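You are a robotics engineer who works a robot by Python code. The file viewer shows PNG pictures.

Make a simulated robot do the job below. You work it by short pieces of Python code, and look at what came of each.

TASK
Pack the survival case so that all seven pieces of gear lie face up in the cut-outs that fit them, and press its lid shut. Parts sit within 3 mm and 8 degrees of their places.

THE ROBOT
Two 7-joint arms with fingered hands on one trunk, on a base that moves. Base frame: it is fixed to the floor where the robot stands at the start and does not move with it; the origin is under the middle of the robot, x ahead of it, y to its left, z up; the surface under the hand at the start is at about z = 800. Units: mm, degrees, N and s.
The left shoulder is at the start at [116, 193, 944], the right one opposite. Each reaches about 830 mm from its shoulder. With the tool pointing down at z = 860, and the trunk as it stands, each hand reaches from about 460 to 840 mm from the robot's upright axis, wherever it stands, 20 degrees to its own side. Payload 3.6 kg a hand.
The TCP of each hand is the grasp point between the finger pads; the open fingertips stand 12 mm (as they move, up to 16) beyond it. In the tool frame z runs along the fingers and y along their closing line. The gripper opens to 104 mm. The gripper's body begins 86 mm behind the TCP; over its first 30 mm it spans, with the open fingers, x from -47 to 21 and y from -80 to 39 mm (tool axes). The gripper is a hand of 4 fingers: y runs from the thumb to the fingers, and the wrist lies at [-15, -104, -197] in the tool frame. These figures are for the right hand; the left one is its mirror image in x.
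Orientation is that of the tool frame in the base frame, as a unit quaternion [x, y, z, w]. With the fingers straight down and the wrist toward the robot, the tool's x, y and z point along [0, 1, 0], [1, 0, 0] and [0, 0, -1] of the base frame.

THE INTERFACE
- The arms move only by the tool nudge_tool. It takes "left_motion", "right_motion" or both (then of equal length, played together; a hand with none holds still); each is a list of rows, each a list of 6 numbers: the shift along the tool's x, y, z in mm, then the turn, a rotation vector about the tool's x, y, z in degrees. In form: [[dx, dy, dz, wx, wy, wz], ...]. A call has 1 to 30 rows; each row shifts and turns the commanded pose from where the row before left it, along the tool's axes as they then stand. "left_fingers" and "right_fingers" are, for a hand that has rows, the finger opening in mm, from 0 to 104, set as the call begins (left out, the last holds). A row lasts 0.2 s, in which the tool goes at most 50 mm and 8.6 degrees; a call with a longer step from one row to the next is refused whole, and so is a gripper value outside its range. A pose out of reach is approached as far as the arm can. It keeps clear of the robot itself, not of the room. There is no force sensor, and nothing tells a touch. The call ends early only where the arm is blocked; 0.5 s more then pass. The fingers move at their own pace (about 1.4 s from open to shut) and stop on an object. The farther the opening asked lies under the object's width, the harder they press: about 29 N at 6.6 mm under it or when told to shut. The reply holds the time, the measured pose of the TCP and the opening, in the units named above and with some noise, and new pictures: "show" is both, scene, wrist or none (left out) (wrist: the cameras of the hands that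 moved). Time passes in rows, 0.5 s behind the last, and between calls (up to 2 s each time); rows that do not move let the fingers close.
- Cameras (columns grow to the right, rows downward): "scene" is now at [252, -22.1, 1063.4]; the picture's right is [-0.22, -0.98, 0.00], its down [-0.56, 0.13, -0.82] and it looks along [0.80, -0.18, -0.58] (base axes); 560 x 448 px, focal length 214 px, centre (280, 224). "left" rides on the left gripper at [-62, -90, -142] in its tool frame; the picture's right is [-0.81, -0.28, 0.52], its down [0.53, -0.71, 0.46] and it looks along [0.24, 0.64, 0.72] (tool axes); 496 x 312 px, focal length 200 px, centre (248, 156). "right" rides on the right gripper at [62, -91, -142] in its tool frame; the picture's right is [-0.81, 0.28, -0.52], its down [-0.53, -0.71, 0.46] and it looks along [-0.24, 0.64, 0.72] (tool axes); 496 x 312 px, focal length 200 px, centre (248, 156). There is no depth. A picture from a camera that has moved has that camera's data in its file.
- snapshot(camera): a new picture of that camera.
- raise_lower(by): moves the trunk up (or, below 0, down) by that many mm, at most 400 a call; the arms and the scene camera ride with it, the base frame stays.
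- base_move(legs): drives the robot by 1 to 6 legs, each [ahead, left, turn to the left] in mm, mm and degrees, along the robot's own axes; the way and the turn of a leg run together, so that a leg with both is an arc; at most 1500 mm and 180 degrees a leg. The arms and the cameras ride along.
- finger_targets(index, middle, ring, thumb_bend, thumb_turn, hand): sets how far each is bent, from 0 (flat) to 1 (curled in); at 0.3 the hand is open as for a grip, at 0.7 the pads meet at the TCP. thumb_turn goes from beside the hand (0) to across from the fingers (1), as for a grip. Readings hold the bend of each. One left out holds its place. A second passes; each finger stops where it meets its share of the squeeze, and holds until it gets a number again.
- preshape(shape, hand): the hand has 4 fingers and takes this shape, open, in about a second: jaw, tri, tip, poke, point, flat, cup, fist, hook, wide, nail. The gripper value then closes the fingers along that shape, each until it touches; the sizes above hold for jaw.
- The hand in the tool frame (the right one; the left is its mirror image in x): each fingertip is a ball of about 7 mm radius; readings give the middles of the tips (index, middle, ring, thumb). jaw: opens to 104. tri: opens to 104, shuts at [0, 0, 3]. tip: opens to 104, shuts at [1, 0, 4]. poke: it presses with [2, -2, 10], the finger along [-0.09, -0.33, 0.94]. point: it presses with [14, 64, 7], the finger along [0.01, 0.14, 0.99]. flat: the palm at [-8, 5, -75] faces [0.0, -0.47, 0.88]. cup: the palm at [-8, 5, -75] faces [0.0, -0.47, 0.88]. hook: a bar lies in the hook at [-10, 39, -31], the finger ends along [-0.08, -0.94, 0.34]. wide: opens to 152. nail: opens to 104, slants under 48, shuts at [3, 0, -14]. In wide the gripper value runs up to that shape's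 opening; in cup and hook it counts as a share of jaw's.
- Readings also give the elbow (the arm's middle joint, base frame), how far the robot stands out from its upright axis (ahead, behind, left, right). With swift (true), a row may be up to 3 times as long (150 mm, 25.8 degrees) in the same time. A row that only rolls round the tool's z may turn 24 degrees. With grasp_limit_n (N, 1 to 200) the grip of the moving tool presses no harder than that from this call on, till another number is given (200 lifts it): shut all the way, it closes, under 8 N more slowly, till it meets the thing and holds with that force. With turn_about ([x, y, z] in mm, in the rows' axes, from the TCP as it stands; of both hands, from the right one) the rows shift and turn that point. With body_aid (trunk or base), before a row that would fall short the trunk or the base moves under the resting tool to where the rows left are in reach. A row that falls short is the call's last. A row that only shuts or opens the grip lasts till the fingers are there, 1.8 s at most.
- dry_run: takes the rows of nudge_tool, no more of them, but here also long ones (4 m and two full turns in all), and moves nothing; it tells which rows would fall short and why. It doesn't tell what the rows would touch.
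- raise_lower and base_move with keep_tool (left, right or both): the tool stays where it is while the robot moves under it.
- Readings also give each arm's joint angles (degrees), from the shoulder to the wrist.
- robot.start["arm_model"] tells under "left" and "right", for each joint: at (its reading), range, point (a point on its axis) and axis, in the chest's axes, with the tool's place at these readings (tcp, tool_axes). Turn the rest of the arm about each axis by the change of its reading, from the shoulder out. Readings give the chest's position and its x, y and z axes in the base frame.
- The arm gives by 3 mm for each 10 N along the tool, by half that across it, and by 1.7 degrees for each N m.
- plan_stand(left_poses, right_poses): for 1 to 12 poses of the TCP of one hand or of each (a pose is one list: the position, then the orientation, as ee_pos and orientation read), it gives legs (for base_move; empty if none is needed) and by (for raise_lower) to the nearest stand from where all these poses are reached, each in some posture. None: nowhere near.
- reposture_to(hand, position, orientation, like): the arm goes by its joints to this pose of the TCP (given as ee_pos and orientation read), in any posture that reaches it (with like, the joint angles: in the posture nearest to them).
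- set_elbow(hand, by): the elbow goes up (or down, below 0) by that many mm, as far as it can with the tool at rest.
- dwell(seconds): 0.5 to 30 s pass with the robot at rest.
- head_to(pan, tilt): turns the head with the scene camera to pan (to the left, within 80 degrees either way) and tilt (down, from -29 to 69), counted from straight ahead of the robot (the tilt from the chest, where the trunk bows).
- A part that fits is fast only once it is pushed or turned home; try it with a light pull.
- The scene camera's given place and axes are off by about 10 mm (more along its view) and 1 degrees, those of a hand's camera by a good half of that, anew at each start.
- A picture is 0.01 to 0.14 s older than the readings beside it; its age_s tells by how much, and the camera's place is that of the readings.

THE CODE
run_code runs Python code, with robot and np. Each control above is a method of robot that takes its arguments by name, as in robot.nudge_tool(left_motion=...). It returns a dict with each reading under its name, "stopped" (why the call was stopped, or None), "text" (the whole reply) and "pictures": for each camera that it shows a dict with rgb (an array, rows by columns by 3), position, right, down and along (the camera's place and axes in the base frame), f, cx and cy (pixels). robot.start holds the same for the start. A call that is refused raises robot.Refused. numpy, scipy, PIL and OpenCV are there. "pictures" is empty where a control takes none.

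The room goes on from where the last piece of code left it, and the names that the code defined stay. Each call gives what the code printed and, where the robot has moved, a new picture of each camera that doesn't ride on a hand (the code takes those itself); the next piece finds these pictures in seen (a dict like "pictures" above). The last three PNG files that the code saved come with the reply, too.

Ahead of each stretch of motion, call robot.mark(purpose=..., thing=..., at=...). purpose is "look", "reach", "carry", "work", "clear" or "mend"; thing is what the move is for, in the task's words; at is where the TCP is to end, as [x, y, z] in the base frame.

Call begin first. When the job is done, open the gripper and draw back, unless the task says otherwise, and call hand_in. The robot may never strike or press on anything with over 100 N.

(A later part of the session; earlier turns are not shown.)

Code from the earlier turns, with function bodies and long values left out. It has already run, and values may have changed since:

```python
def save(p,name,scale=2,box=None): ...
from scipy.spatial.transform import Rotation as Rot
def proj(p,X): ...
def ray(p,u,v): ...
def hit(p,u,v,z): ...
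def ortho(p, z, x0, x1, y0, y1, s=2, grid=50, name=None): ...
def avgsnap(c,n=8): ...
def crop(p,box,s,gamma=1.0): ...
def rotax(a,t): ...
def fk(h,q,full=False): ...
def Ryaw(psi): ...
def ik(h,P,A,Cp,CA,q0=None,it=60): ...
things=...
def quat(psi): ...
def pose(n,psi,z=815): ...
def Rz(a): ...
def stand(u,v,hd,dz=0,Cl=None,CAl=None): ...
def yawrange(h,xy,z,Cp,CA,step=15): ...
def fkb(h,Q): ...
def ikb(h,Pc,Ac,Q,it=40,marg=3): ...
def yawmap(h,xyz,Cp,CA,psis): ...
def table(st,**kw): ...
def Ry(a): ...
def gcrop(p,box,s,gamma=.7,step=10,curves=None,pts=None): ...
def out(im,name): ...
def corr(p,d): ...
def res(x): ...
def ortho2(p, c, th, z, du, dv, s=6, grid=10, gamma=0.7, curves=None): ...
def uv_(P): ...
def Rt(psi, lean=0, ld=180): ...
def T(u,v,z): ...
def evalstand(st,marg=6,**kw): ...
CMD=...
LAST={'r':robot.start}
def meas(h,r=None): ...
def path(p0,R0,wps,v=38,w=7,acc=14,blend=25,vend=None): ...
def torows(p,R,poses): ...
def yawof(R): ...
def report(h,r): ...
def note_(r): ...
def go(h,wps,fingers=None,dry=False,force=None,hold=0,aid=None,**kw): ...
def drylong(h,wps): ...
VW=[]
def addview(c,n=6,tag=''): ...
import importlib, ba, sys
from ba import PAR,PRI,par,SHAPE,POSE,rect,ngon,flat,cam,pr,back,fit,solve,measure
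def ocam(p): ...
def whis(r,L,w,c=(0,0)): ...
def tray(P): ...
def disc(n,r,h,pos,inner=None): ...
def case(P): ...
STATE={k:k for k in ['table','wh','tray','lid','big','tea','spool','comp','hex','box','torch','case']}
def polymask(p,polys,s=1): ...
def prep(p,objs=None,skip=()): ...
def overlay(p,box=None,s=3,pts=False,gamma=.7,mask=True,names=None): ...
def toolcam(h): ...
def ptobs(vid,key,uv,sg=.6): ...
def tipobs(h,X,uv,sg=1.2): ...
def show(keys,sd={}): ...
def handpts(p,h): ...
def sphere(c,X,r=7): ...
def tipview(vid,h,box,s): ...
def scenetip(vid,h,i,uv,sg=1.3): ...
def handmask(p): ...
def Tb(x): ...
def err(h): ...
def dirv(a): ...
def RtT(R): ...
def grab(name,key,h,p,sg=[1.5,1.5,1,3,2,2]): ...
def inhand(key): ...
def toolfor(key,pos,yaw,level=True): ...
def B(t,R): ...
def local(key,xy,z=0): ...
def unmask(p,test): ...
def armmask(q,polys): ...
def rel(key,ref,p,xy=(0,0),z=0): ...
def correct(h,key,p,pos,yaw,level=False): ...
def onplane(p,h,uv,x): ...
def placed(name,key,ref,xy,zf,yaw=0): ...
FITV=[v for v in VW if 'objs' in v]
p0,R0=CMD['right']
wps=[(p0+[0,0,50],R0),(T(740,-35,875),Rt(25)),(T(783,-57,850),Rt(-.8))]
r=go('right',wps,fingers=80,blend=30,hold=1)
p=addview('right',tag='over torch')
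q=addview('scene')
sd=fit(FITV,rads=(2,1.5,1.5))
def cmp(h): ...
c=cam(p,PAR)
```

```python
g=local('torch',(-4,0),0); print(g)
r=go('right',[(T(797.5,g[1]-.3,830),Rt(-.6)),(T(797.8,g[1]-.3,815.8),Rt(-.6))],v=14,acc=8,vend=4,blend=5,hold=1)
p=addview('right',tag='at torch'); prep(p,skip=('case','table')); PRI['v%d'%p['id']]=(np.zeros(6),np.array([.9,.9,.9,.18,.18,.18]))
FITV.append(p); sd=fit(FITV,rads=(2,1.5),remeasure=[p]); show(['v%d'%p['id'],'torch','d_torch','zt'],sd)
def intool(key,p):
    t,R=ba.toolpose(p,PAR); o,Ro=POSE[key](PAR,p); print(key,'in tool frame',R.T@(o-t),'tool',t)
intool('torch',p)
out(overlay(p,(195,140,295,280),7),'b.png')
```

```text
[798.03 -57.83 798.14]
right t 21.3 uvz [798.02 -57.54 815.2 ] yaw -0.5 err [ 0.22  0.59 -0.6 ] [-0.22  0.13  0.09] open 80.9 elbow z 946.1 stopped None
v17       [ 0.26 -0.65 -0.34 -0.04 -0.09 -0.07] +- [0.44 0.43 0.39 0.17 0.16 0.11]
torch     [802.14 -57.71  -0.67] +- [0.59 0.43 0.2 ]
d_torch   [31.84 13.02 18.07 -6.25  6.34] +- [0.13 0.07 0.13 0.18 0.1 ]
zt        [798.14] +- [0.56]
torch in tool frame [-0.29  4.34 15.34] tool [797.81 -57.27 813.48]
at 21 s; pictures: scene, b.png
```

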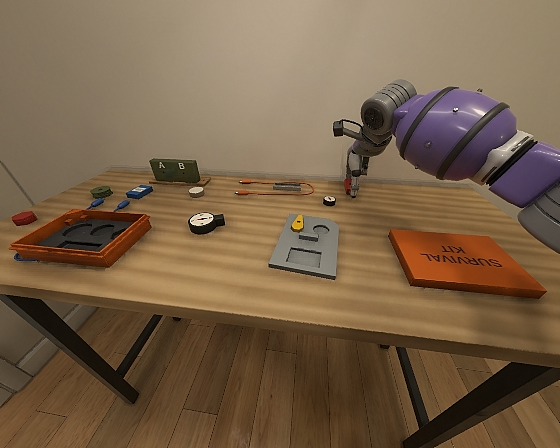

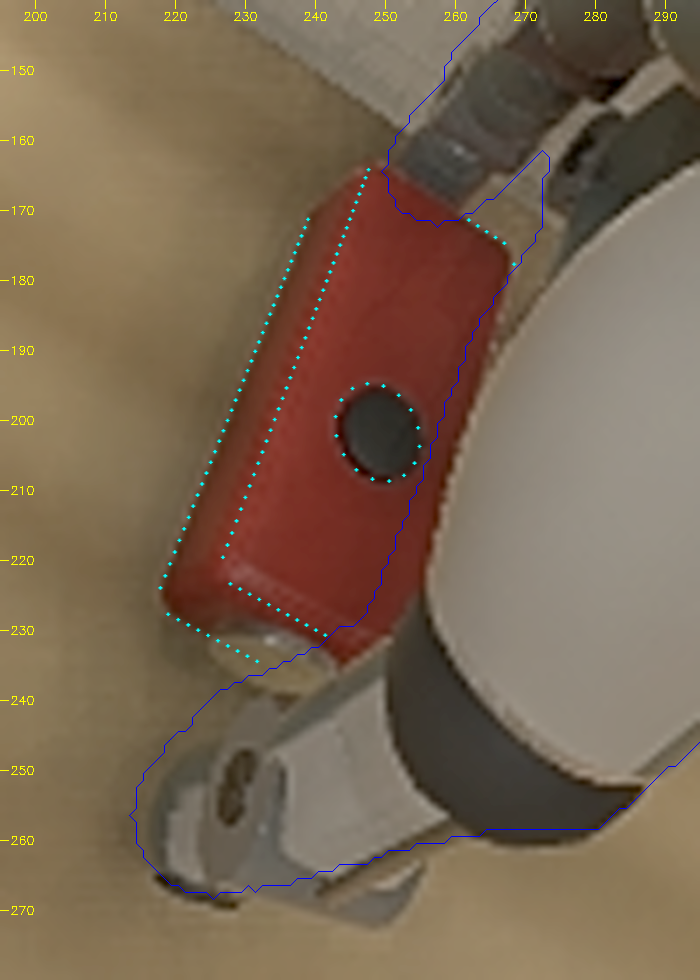

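```python
r=go('right',[],fingers=0,force=14,hold=4); print(r['right_fingertips'])
def look(c,tag='',skip=('case','table'),add=True):
    p=addview(c,tag=tag); prep(p,skip=skip)
    if c!='scene': PRI['v%d'%p['id']]=(np.zeros(6),np.array([.9,.9,.9,.18,.18,.18]))
    if add: FITV.append(p)
    return p
t0=ba.toolpose(p,PAR); grab('torch','torch_h','right',p,[2,2,1,3,2,2])
p=look('right','torch gripped'); sd=fit(FITV,rads=(3,2,1.5),remeasure=[p]); show(['torch_h'],sd)
out(overlay(p,(195,140,295,280),7),'b.png')
things.clear()
PL={'left':[('spool',693,599,-42,0),('spoolP',531,506,-42,0),('tea',724,349,-60,0),('teaP',537,458,-70,0),('hex',559,666,-30,0),('hexP',530,409,0,0),('box',708,500,-10,0),('boxP',514,413,0,0)],
'right':[('tray',561,53,-7,0),('trayP',514,461,89,0),('comp',719,4,30,0),('compP',534,499,45,0),('lid',539,-189,0,0),('lidP',514,461,0,0),('torchP',483,461,90,0)]}
for hd in [-25,-20,-15]:
  for u in [-20,0,20,40]:
    row=[]
    for v in [190,220,250,280]:
        b=evalstand((u,v,hd),marg=10)
        row.append('%-30s'%(','.join(b) if len(b)<=3 else '-'))
    print(hd,u,'|'.join(row))
```

```text
right t 23.2 uvz [798.12 -57.5  814.9 ] yaw -0.5 err [ 0.32  0.63 -0.9 ] [-0.16  0.03  0.09] open 61.3 elbow z 946.1 stopped None
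[[0.1, 38.6, 3.8], [-8.5, -3.9, -54.8], [-24.5, -7.1, -62.2], [0.2, -38.1, 2.5]]
torch_h [-0.29  4.34 15.34  0.14 -0.03  0.31]
torch_h   [-0.58  3.22 14.88 -0.17 -0.34 -0.05] +- [0.41 0.57 0.73 0.35 0.67 0.56]
-25 -20 -                             |r:trayP,r:compP,r:lidP        |r:compP,r:lidP                |r:lidP                        
-25 0 -                             |r:trayP,r:compP,r:lidP        |r:compP,r:lidP                |                              
-25 20 -                             |-                             |-                             |l:hexP,l:boxP                 
-25 40 -                             |-                             |l:hexP,l:boxP,r:lidP          |l:hexP,l:boxP                 
-20 -20 -                             |-                             |l:tea                         |l:tea                         
-20 0 l:spool,r:compP,r:lidP        |r:compP,r:lidP                |                              |                              
-20 20 r:compP,r:lidP                |l:boxP,r:lidP                 |l:boxP                        |                              
-20 40 -                             |l:hexP,l:boxP,r:lidP          |l:hexP,l:boxP                 |l:hexP,l:boxP                 
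-15 -20 -                             |l:spool,l:tea                 |l:spool,l:tea                 |l:tea                         
-15 0 l:spool,l:tea,r:lidP          |                              |                              |                              
-15 20 r:lidP                        |                              |                              |                              
-15 40 l:boxP,r:lidP                 |l:boxP                        |l:boxP                        |l:boxP
at 23 s; pictures: scene, b.png
```

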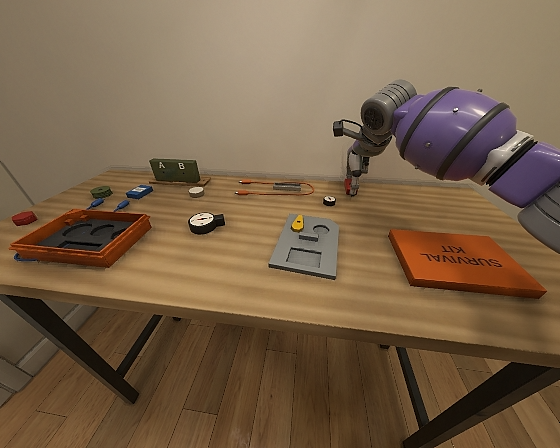

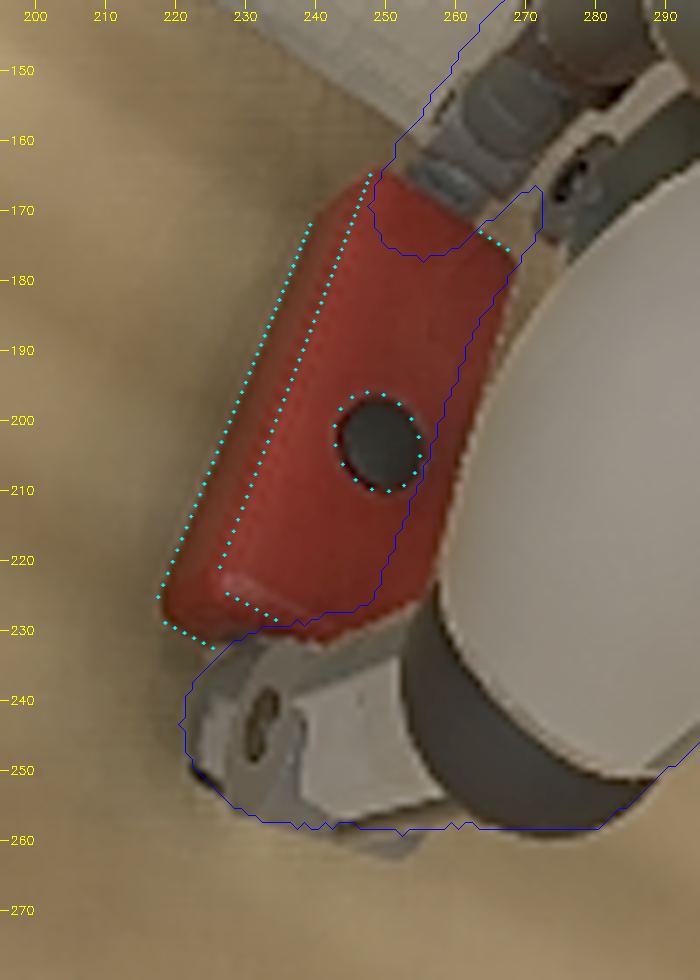

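```python
c=cam(VW[15],PAR)
pp=np.array([back(c,np.array(uv)/3,808) for uv in [(77,233),(342,390),(284,438),(0,283)]]); print(pp)
par('d_fire',[13,37,10,3,2],3)
SHAPE['fire']=lambda P:[(rect(*P['d_fire'][:2]),0,P['d_fire'][2],'s')]
par('fire',[(pp[1,0]+pp[2,0])/2,(pp[0,1]+pp[1,1])/2,0],20); flat('fire'); STATE['fire']='fire'
for v in FITV: v['objs']['fire']='fire'
sd=fit(FITV,rads=(3,2,1.5,1.5)); show(['fire','d_fire','d_cto','d_case','d_torch'],sd)
f=PAR['fire']
out(np.hstack([ortho2(ocam(VW[i]),f,f[2],PAR['zt'][0]+PAR['d_fire'][2],45,55,5) for i in (15,3,1)]),'a.png')
out(np.hstack([overlay(VW[15],(0,60,130,170),6),overlay(VW[3],(160,65,215,120),12)]),'b.png')
cs=PAR['case']; out(np.hstack([ortho2(ocam(VW[i]),cs,cs[2],PAR['zt'][0]+PAR['d_case'][4],65,85,5,gamma=.5) for i in (1,2)]),'c.png')
```

```text
[[802.49 152.31 808.  ]
 [800.71  75.92 808.  ]
 [778.4   76.91 808.  ]
 [779.2  149.39 808.  ]]
fire      [789.22 113.49  -0.36] +- [0.59 0.47 0.12]
d_fire    [11.73 37.45 11.15  3.    2.  ] +- [0.04 0.14 0.1  3.   3.  ]
d_cto     [-30.98  -1.5   14.87  38.17] +- [0.19 0.24 0.17 0.21]
d_case    [54.88 79.77  2.6  33.74 11.98  6.97] +- [0.09 0.15 2.   0.2  0.2  0.11]
d_torch   [31.78 13.05 18.07 -6.43  6.35] +- [0.13 0.07 0.13 0.16 0.08]
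at 23 s; pictures: a.png, b.png, c.png
```

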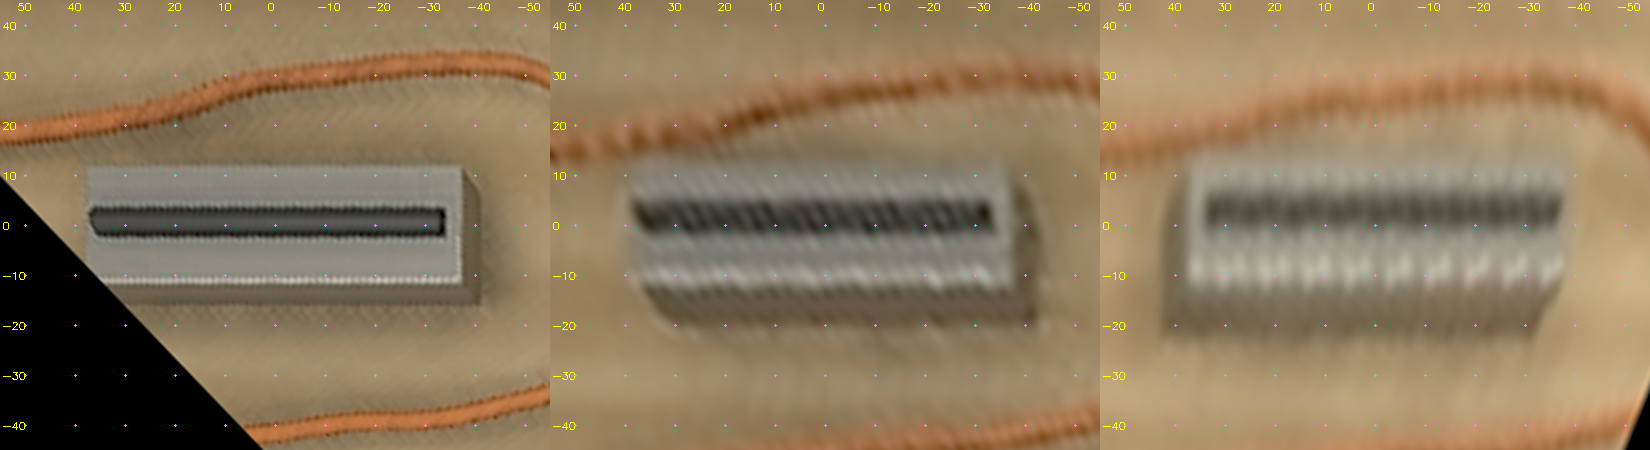

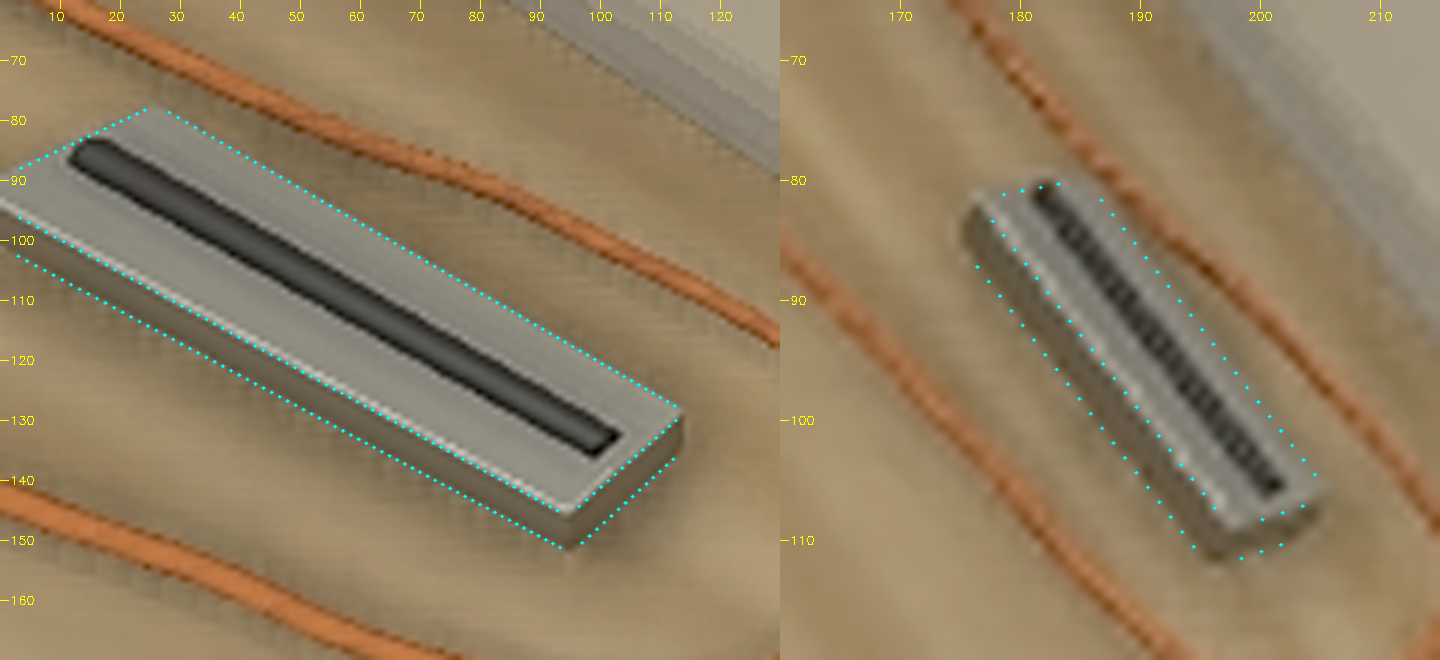

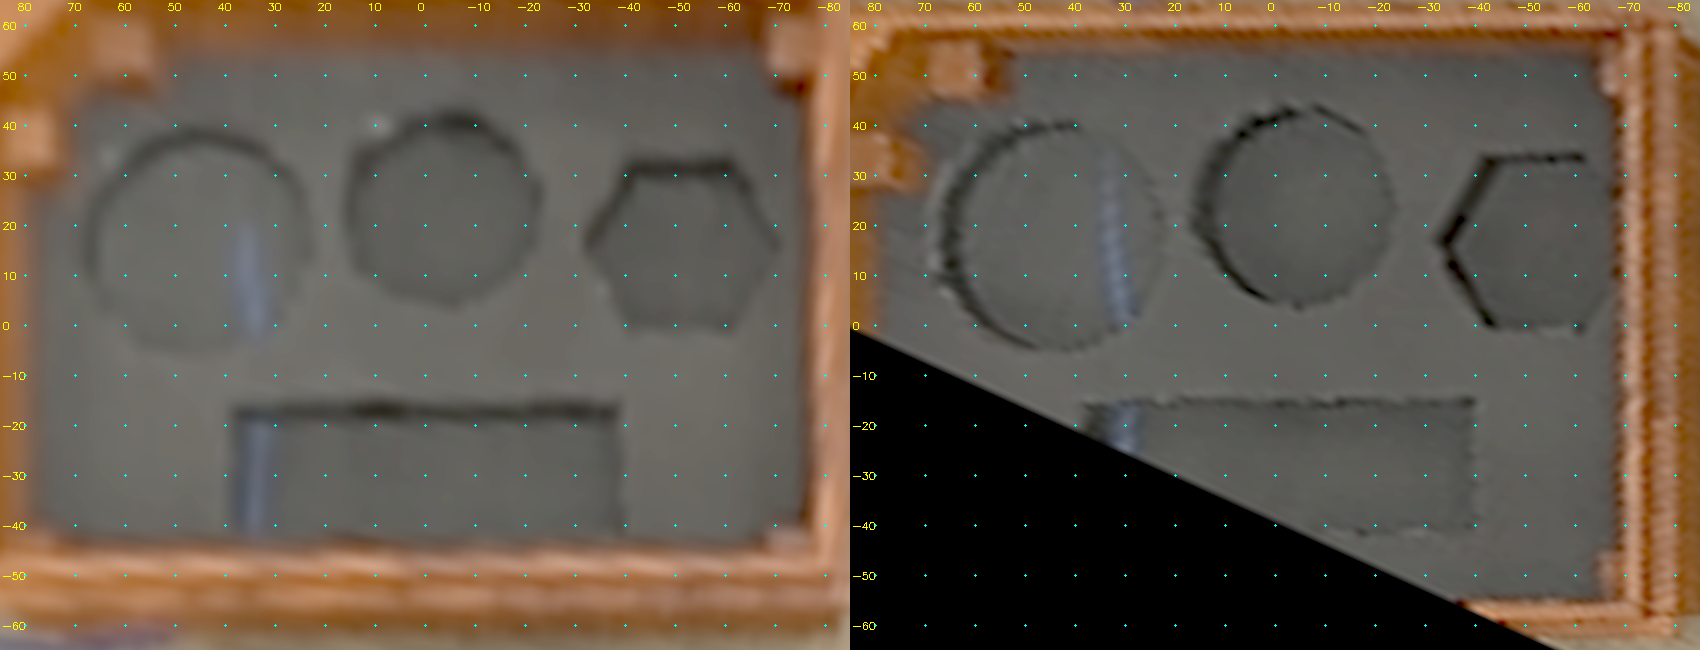

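```python
p0,R0=CMD['right']
for ln in [10,15,20,25]:
    print(ln); drylong('right',[(p0+[0,0,40],R0),(T(770,60,870),Rt(70,ln)),(T(789,113,812),Rt(89.6,ln))])
for ln in [10,20]:
  PL['right']=[x for x in PL['right'] if x[0] not in('torchP','fire','fireP')]+[('fire',789,113,90,ln),('fireP',486,461,90,ln)]
  for hd in [-20,-15,-10]:
    for u in [0,20,40]:
      row=[]
      for v in [220,250,280]:
        b=evalstand((u,v,hd),marg=10)
        row.append('%-30s'%(','.join(b) if len(b)<=3 else '-'))
      print(ln,hd,u,'|'.join(row))
```

```text
10
right hand would fall short: row 3 (row 3: the arm is stretched; short by 14.0 mm and 3.0 degrees; the last pose is in reach with the trunk moved by -100.0 mm; with body_aid the robot looks for a place from which the rows are in reach)
right fingertips at the last pose, as now bent (base frame): [[792.0, -140.0, 808.0], [774.0, -179.0, 868.0], [788.0, -188.0, 878.0], [764.0, -212.0, 808.0]]
15
every row is in reach
right fingertips at the last pose, as now bent (base frame): [[793.0, -140.0, 808.0], [770.0, -178.0, 868.0], [782.0, -186.0, 879.0], [764.0, -212.0, 808.0]]
20
every row is in reach
right fingertips at the last pose, as now bent (base frame): [[793.0, -140.0, 808.0], [765.0, -176.0, 867.0], [777.0, -184.0, 879.0], [765.0, -212.0, 808.0]]
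25
every row is in reach
right fingertips at the last pose, as now bent (base frame): [[793.0, -140.0, 808.0], [761.0, -174.0, 866.0], [771.0, -181.0, 879.0], [765.0, -212.0, 809.0]]
10 -20 0 r:compP,r:lidP,r:fire         |r:fire                        |r:fire                        
10 -20 20 l:boxP,r:lidP,r:fire          |l:boxP,r:fire                 |r:fire                        
10 -20 40 -                             |l:hexP,l:boxP,r:fire          |l:hexP,l:boxP,r:fire          
10 -15 0 r:fire                        |r:fire                        |r:fire                        
10 -15 20 r:fire                        |r:fire                        |r:fire                        
10 -15 40 l:boxP,r:fire                 |l:boxP,r:fire                 |l:boxP,r:fire                 
10 -10 0 l:spool,l:tea,r:fire          |l:tea,r:fire                  |l:tea,r:fire                  
10 -10 20 r:fire                        |r:fire                        |r:fire                        
10 -10 40 r:tray                        |r:tray                        |r:tray                        
20 -20 0 r:compP,r:lidP,r:fire         |r:fire                        |r:fire                        
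20 -20 20 l:boxP,r:lidP,r:fire          |l:boxP,r:fire                 |r:fire                        
20 -20 40 l:hexP,l:boxP,r:lidP          |l:hexP,l:boxP                 |l:hexP,l:boxP                 
20 -15 0 r:fire                        |r:fire                        |r:fire                        
20 -15 20                               |                              |                              
20 -15 40 l:boxP                        |l:boxP                        |l:boxP                        
20 -10 0 l:spool,l:tea                 |l:tea                         |l:tea,r:fire                  
20 -10 20                               |                              |                              
20 -10 40 r:tray                        |r:tray                        |r:tray
at 23 s; pictures: scene
```

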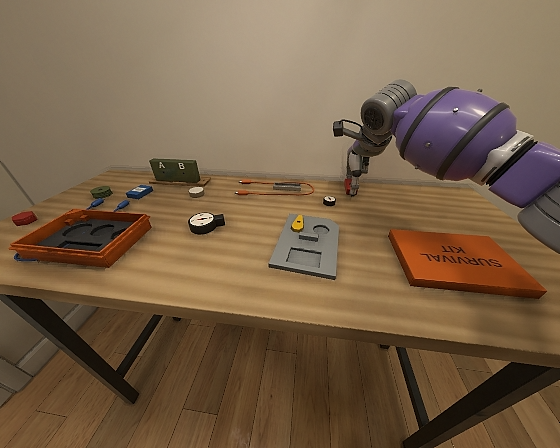

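```python
c=cam(VW[15],PAR); print([back(c,uv,800)[:2] for uv in [(144,140),(143,155),(138,168)]])
robot.mark(purpose='clear',thing='spare torch',at=list(CMD['right'][0]+[0,0,45]))
r=go('right',[],fingers=75,hold=2); print(r['right_fingertips'])
STATE['torch']='torch2'; par('torch2',PAR['torch']+[-1,0,0],2); flat('torch2')
f=PAR['fire']; Rf=Rt(90+f[2],20,180+f[2]); ball=np.r_[f[:2],PAR['zt'][0]+8.7]; tf=ball-RtT(Rf)@np.array([0,-.8,3.6]); print(tf)
robot.mark(purpose='reach',thing='fire starter',at=list(Tb(tf)))
p0,R0=CMD['right']
wps=[(p0+Tb([-2,0,45]),R0),(T(765,20,870),Rt(45,10)),(Tb(tf+[-8,0,36]),Rf)]
go('right',wps,dry=True,blend=25)
r=go('right',wps,blend=25,hold=1)
```

```text
[array([811.53,  52.37]), array([796.49,  43.79]), array([782.38,  39.73])]
right t 24.6 uvz [798.12 -57.5  815.1 ] yaw -0.5 err [ 0.32  0.63 -0.7 ] [-0.16  0.03  0.09] open 74.5 elbow z 946.1 stopped None
[[0.6, 44.9, 4.0], [-8.3, -4.4, -48.0], [-24.9, -6.4, -56.4], [0.1, -46.2, 3.2]]
[787.99 114.3  810.18]
17 every row is in reach
right fingertips at the last pose, as now bent (base frame): [[787.0, -130.0, 842.0], [760.0, -172.0, 894.0], [771.0, -180.0, 907.0], [754.0, -215.0, 843.0]]
right t 28.6 uvz [779.61 114.6  845.4 ] yaw 90.0 err [-0.38  0.3  -0.78] [0.21 0.04 0.32] open 74.5 elbow z 956.2 stopped None
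at 29 s; pictures: scene
```

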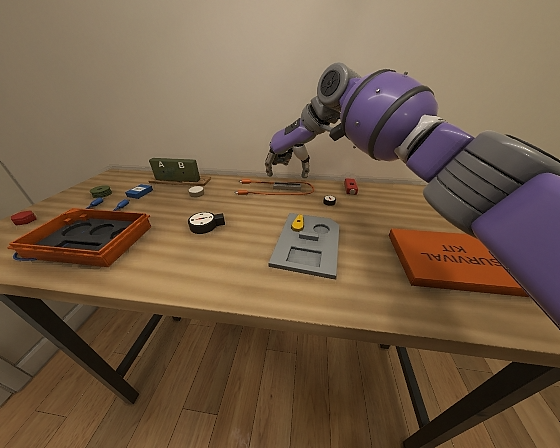

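```python
p=look('right','over fire'); q=addview('scene')
sd=fit(FITV,rads=(3,2,1.5),remeasure=[p]); show(['v%d'%p['id'],'fire','d_fire','zt','cam_right'],sd); intool('fire',p)
print(uv_(meas('right')[0]),uv_(CMD['right'][0]),LAST['r']['right_fingertips'])
out(overlay(p),'a.png'); out(gcrop(q,(220,60,420,220),6),'c.png')
```

```text
v19       [-0.05  0.1  -1.05  0.04  0.26 -0.  ] +- [0.43 0.4  0.36 0.08 0.15 0.07]
fire      [789.28 113.71  -0.37] +- [0.54 0.43 0.11]
d_fire    [11.78 37.5  11.14  3.    2.  ] +- [0.04 0.12 0.09 3.   3.  ]
zt        [798.19] +- [0.52]
cam_right [ 3.58 -6.74 -2.43  0.06 -0.26 -0.03  0.01] +- [0.38 0.38 0.5  0.07 0.07 0.07 0.11]
fire in tool frame [ 6.54 -0.7  46.47] tool [779.8  114.31 844.15]
[779.61 114.6  845.4 ] [779.99 114.3  846.18] [[0.6, 44.9, 4.0], [-8.3, -4.4, -48.0], [-24.9, -6.4, -56.4], [0.1, -46.2, 3.2]]
at 29 s; pictures: a.png, c.png
```

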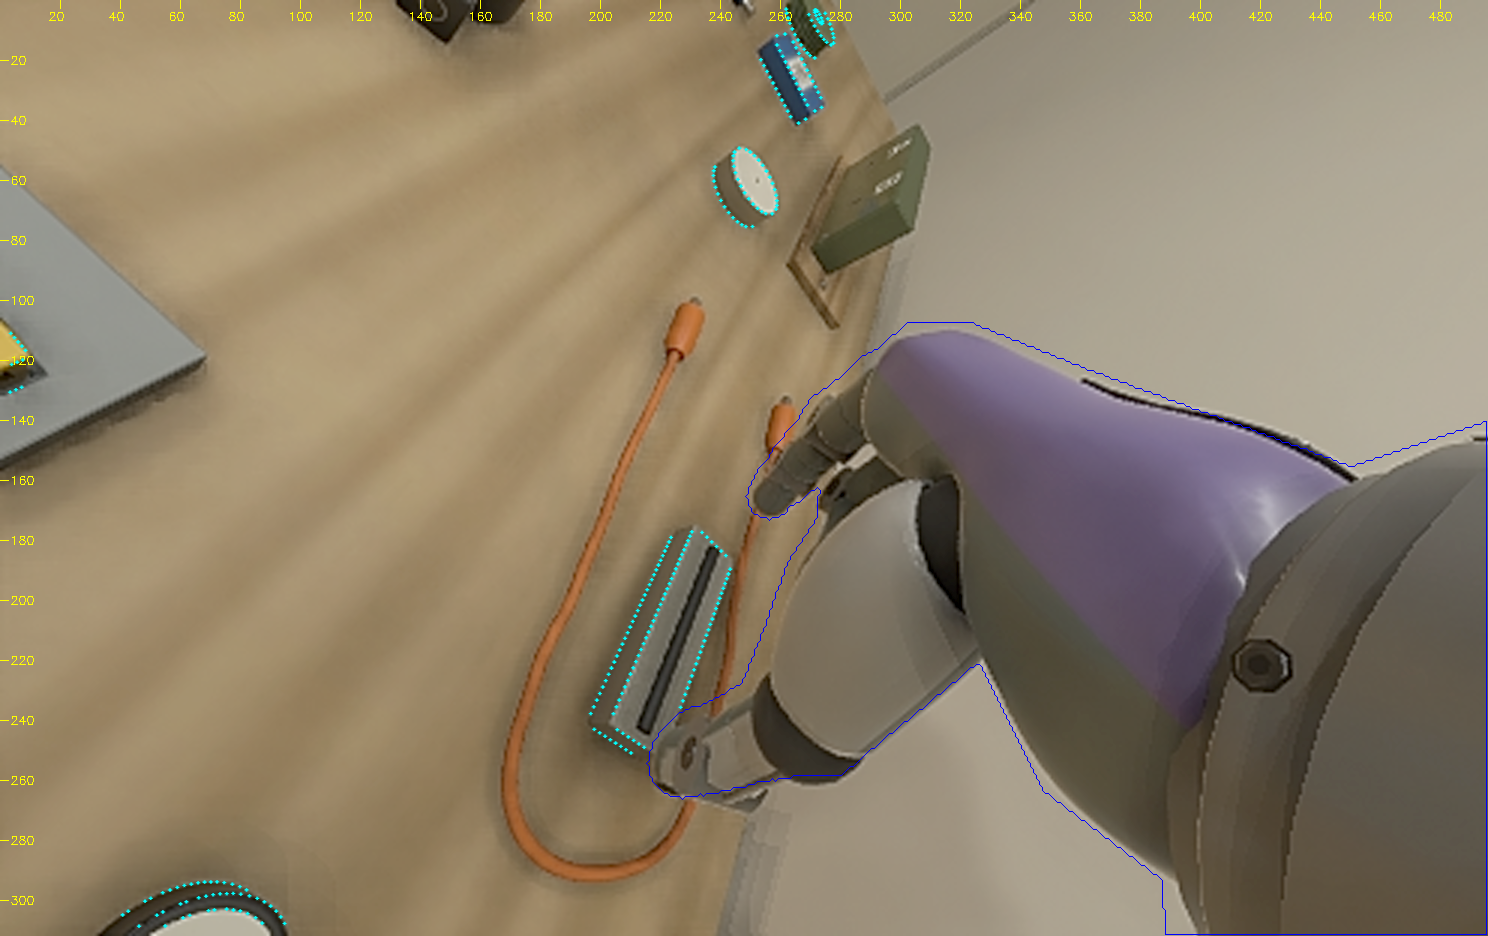

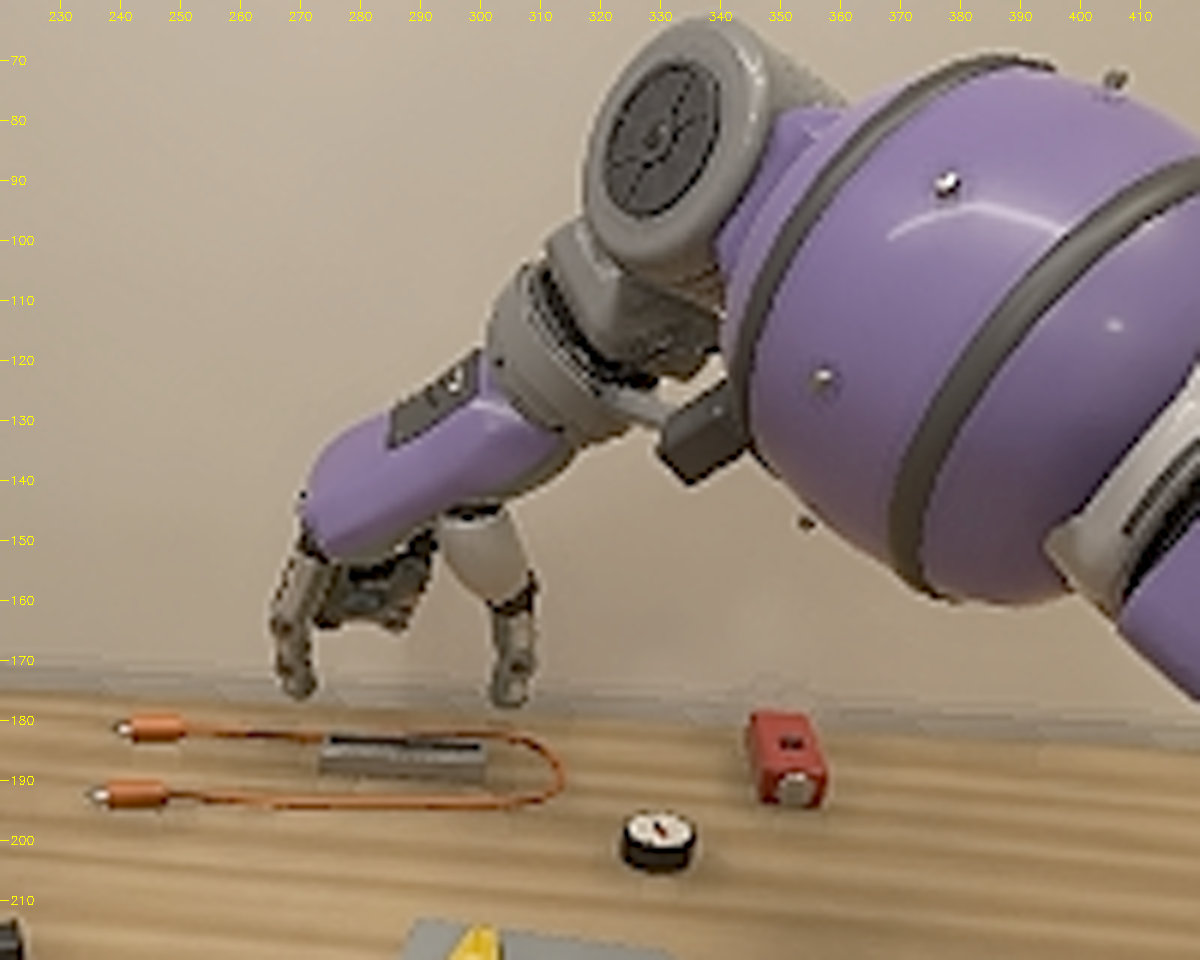

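```python
def aim(h,p,t1,R1=None):
    """command that should give the true tool pose t1,R1, judged from view p"""
    t0,R0=ba.toolpose(p,PAR); pc,Rc=p['cmd'][h]
    return pc+Tb(t1-t0), (Rc if R1 is None else ba.RT@(R1@R0.T)@ba.RT.T@Rc)
f=PAR['fire']; ball=np.r_[f[:2],PAR['zt'][0]+8.7]; tf=ball-RtT(Rf)@np.array([.2,1.0,3.6])
P1,R1=aim('right',p,tf)
r=go('right',[(P1+[0,0,16],R1),(P1,R1)],fingers=90,v=14,acc=7,vend=4,blend=5,hold=1); print(r['right_fingertips'])
p=look('right','at fire'); sd=fit(FITV,rads=(2,1.5),remeasure=[p]); show(['v%d'%p['id'],'fire'],sd); intool('fire',p)
def balls(p,h):
    t,R=ba.toolpose(p,PAR); X=np.array(p['read'][h+'_fingertips'])@R.T+t; print('ball centres',X[[0,3]],'over table',X[[0,3],2]-PAR['zt'][0]); return X
balls(p,'right')
out(overlay(p,(185,140,295,290),6),'b.png')
```

```text
right t 29.9 uvz [789.27 113.16 810.6 ] yaw 89.7 err [ 0.84  0.47 -1.77] [0.25 0.03 0.1 ] open 88.8 elbow z 939.1 stopped None
[[0.0, 51.5, 3.9], [-8.3, -4.4, -48.0], [-24.9, -6.4, -56.4], [-0.1, -52.8, 3.4]]
v21       [ 0.24 -0.33 -2.04  0.1   0.17  0.07] +- [0.4  0.37 0.34 0.08 0.15 0.07]
fire      [789.18 113.88  -0.38] +- [0.51 0.42 0.1 ]
fire in tool frame [ 3.45  0.89 10.82] tool [788.77 112.94 809.74]
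ball centres [[790.21 164.45 806.31]
 [789.88  60.15 806.33]] over table [7.91 7.94]
at 30 s; pictures: scene, b.png
```

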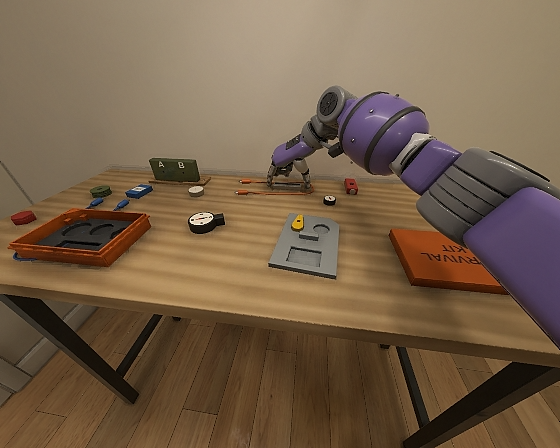

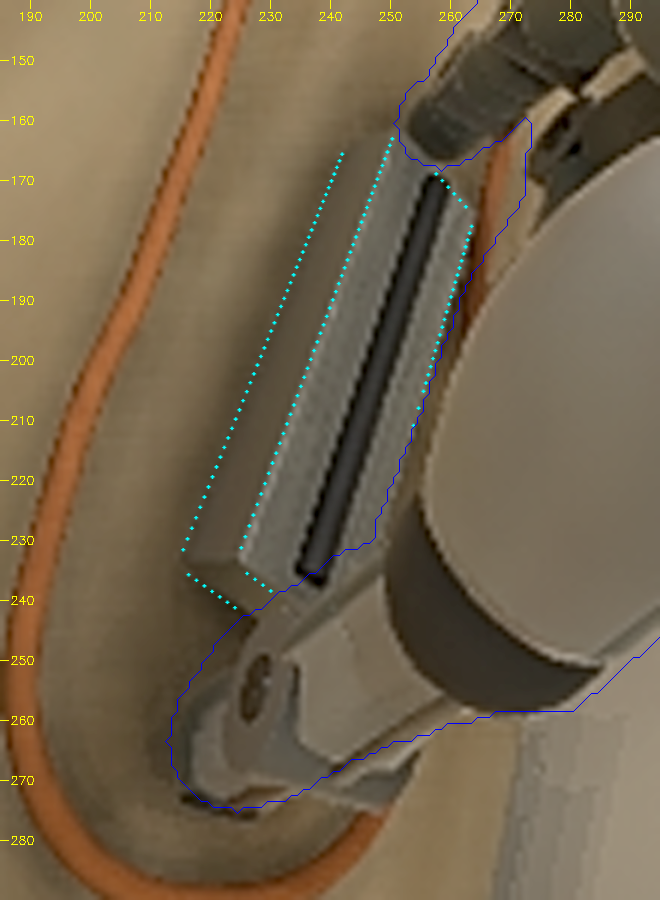

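```python
r=go('right',[(CMD['right'][0]+Tb([-.7,0,.7]),CMD['right'][1])],fingers=0,force=14,hold=3); print(r['right_fingertips'])
p=look('right','fire gripped'); sd=fit(FITV,rads=(2,1.5),remeasure=[p]); intool('fire',p)
def grab(name,key,h,p,sg=[1.5,1.5,1,3,2,2]):
    t,R=ba.toolpose(p,PAR); to,Ro=POSE[STATE[name]](PAR,p); M=R.T@Ro
    par(key,np.r_[R.T@(to-t),0,0,0],sg); M0=M.copy(); ba.HELD[key]=h; MH[key]=M0
    def f(P,v):
        x=P[key]; tt,RR=ba.toolpose(v if v['cam']==h else v['with'][h],P)
        return tt+RR@x[:3], RR@M0@ba.rv([x[4],x[5],x[3]])
    POSE[key]=f; STATE[name]=key; print(key,PAR[key])
MH={}
def inhand(key):
    x=PAR[key]; return x[:3].copy(), MH[key]@ba.rv([x[4],x[5],x[3]])
def toolfor(key,pos,yaw,level=True):
    o,M=inhand(key)
    if not level: M=MH[key]@Rz(PAR[key][3])
    R=Rz(yaw)@M.T; return np.asarray(pos)-R@o,R
grab('fire','fire_h','right',p,[1.5,1.5,1,2,3,1.5]); p['objs']=dict(STATE); sd=fit(FITV,rads=(2,1.5),remeasure=[p]); show(['fire_h'],sd)
out(overlay(p,(185,140,295,290),6),'b.png')
```

```text
right t 31.7 uvz [787.98 114.28 812.6 ] yaw 89.7 err [ 0.26  1.58 -0.47] [0.27 0.14 0.09] open 70.6 elbow z 939.8 stopped None
[[-0.3, 42.0, 4.5], [-7.6, -4.5, -55.6], [-25.7, -7.3, -62.8], [0.1, -43.1, 3.5]]
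fire in tool frame [ 3.15  1.44 12.56] tool [787.87 112.48 811.37]
fire_h [ 3.15  1.44 12.56  0.    0.    0.  ]
fire_h    [ 2.65  0.91 12.82  0.42  0.07 -1.9 ] +- [0.49 0.57 0.85 0.76 0.93 0.63]
at 32 s; pictures: scene, b.png
```

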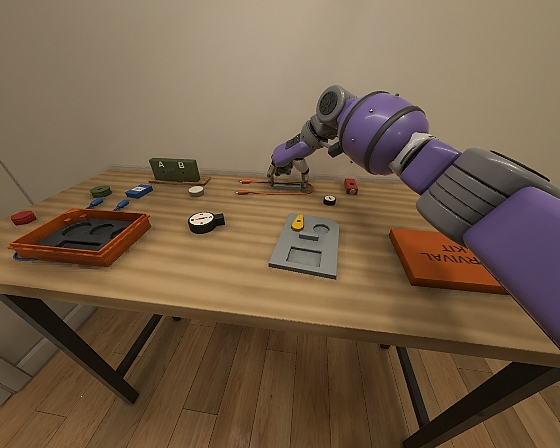

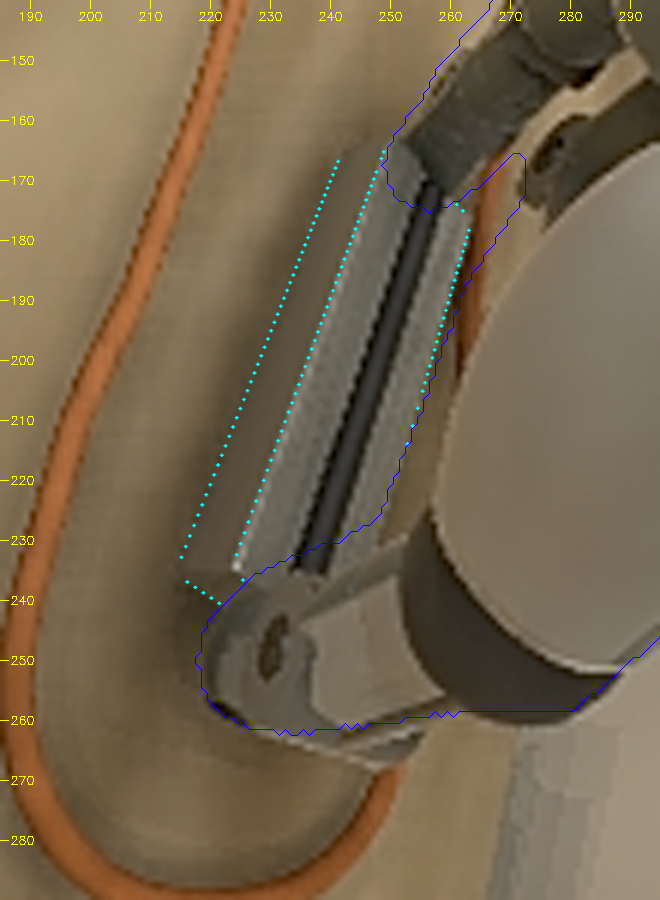

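```python
robot.mark(purpose='carry',thing='fire starter',at=list(Tb([484,461,820])))
p0,R0=CMD['right']
wps=[(p0+Tb([-8,0,50]),R0),(np.array([560,-40,895.]),Rt(98,20,188))]
go('right',wps,dry=True,blend=30)
r=go('right',wps,blend=30)
print(r['right_fingertips'],r['right_opening'])
def basemove(leg):
    r0=LAST['r']; r=note_(robot.base_move(legs=[leg])); a=r0['robot x, y, heading']; b=r['robot x, y, heading']; print(a,b,r['stopped'])
    for h in CMD:
        Rr=Rz(b[2]-a[2]); p,R=CMD[h]; CMD[h]=(Rr@(p-[a[0],a[1],0])+[b[0],b[1],0],Rr@R); report(h,r)
    return r
r=basemove([74.7,246.4,-16]); print(r['text'])
```

```text
11 every row is in reach
right fingertips at the last pose, as now bent (base frame): [[571.0, 1.0, 891.0], [548.0, -41.0, 949.0], [561.0, -47.0, 962.0], [552.0, -82.0, 892.0]]
right t 34.2 uvz [536.84 164.41 893.9 ] yaw 98.0 err [-0.3   1.06 -1.1 ] [0.32 0.03 0.  ] open 70.7 elbow z 966.3 stopped None
[[-0.3, 42.0, 4.5], [-8.4, -2.4, -58.0], [-25.6, -5.0, -65.0], [0.1, -43.1, 3.5]] 70.7
[-2.6, -0.1, -0.1] [108.0, 232.7, -16.0] None
left t 37.2 uvz [ 492.87  583.38 1080.  ] yaw 5.0 err [-1.32 -3.66  0.2 ] [-0.17  0.04 -0.11] open 103.6 elbow z 1044.3 stopped None
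right t 37.2 uvz [578.24 265.56 893.6 ] yaw 82.1 err [-3.12 -0.66 -1.4 ] [ 0.16 -0.02  0.01] open 70.7 elbow z 963.9 stopped None
time_s: 37.2
left_ee_pos: [669.2, 368.0, 1080.0]
left_orientation: [0.799, 0.602, -0.001, 0.0]
left_opening: 103.6
left_shape: jaw
left_bend: [0.3, 0.3, 0.3, 0.3, 0.97]
left_fingertips: [[-6.1, 57.5, 3.4], [11.3, 59.0, 3.7], [28.0, 59.9, -0.3], [0.1, -59.7, 2.9]]
left_joint angles: [156.5, 54.9, -55.8, 94.8, 85.1, -115.2, 36.8]
left_elbow: [504.5, 571.0, 1044.3]
right_ee_pos: [635.0, 40.7, 893.6]
right_orientation: [0.246, 0.954, -0.042, 0.168]
right_opening: 70.7
right_shape: tip
right_bend: [0.42, 1.0, 1.0, 0.43, 1.0]
right_fingertips: [[-0.3, 42.0, 4.5], [-8.4, -2.4, -58.0], [-25.6, -5.0, -65.0], [0.1, -43.1, 3.5]]
right_joint angles: [133.0, 39.2, -66.0, 108.2, 87.5, -73.8, -13.3]
right_elbow: [363.5, -228.0, 963.9]
trunk travel left (down, up): [-175.0, 362.0]
robot x, y, heading: [108.0, 232.7, -16.0]
stands out: [591.0, 298.0, 510.0, 441.0]
chest position: [204.3, 206.1, 956.8]
chest axes: [[0.7263, -0.2088, -0.6549], [0.2761, 0.9611, -0.0002], [0.6295, -0.1807, 0.7557]]
head pan, tilt: [-12.7, 35.4]
at 37 s; pictures: scene
```

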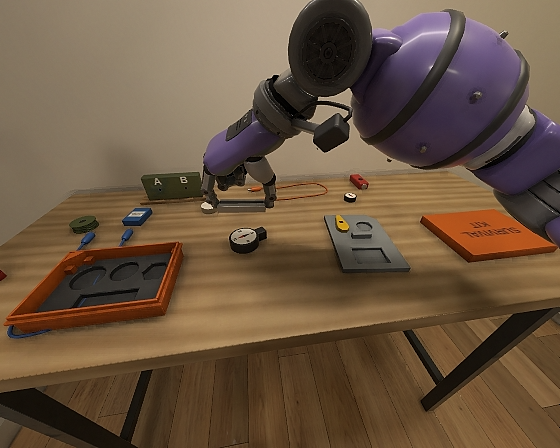

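```python
par('ep0',[0,0,0],[3,3,.4])
for v in VW: v['ep']='ep0'
def _ep(p,P,t,R):
    if 'ep' in p:
        e=P[p['ep']]; Re=Rz(e[2]); o=np.array([550,200,0.]); return Re@(t-o)+o+[e[0],e[1],0], Re@R
    return t,R
def toolpose(p,P):
    C,R=ba.nomcam(p); mt,mR=ba.MOUNT[p['cam']]; Rt_=R@mR.T; t=C-Rt_@mt; e=P['v%d'%p['id']]
    return _ep(p,P,t+e[:3], ba.rv(e[3:])@Rt_)
def cam(p,P):
    d=P['cam_'+p['cam']]
    if p['cam']=='scene':
        C,R=ba.nomcam(p); e=P['v%d'%p['id']]; C,R=_ep(p,P,C+e[:3],ba.rv(e[3:])@R)
    else:
        t,Rt_=toolpose(p,P); mt,mR=ba.MOUNT[p['cam']]; C=t+Rt_@mt; R=Rt_@mR
    return C+R@d[:3], R@ba.rv(d[3:6]), p['f']*(1+d[6]/100), np.array([p['cx'],p['cy']])
ba.toolpose=toolpose; ba.cam=cam
for h in CMD: CMD[h]=(meas(h)[0]+[0,0,1. if h=='right' else 0],meas(h)[1])
pr_=look('right','after step',skip=('table',)); pl_=look('left','after step',skip=('fire',)); q=look('scene','after step',skip=('fire','tea'))
for v in (pl_,q): v['with']={'right':pr_}
armmask(q,[[(195,160),(250,100),(290,0),(560,0),(560,250),(480,195),(360,140),(290,140),(280,215),(198,215)]])
out(overlay(pr_),'a.png'); out(overlay(pl_),'b.png'); out(overlay(q,(0,140,560,400)),'c.png')
```

```text
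at 37 s; pictures: a.png, b.png, c.png
```

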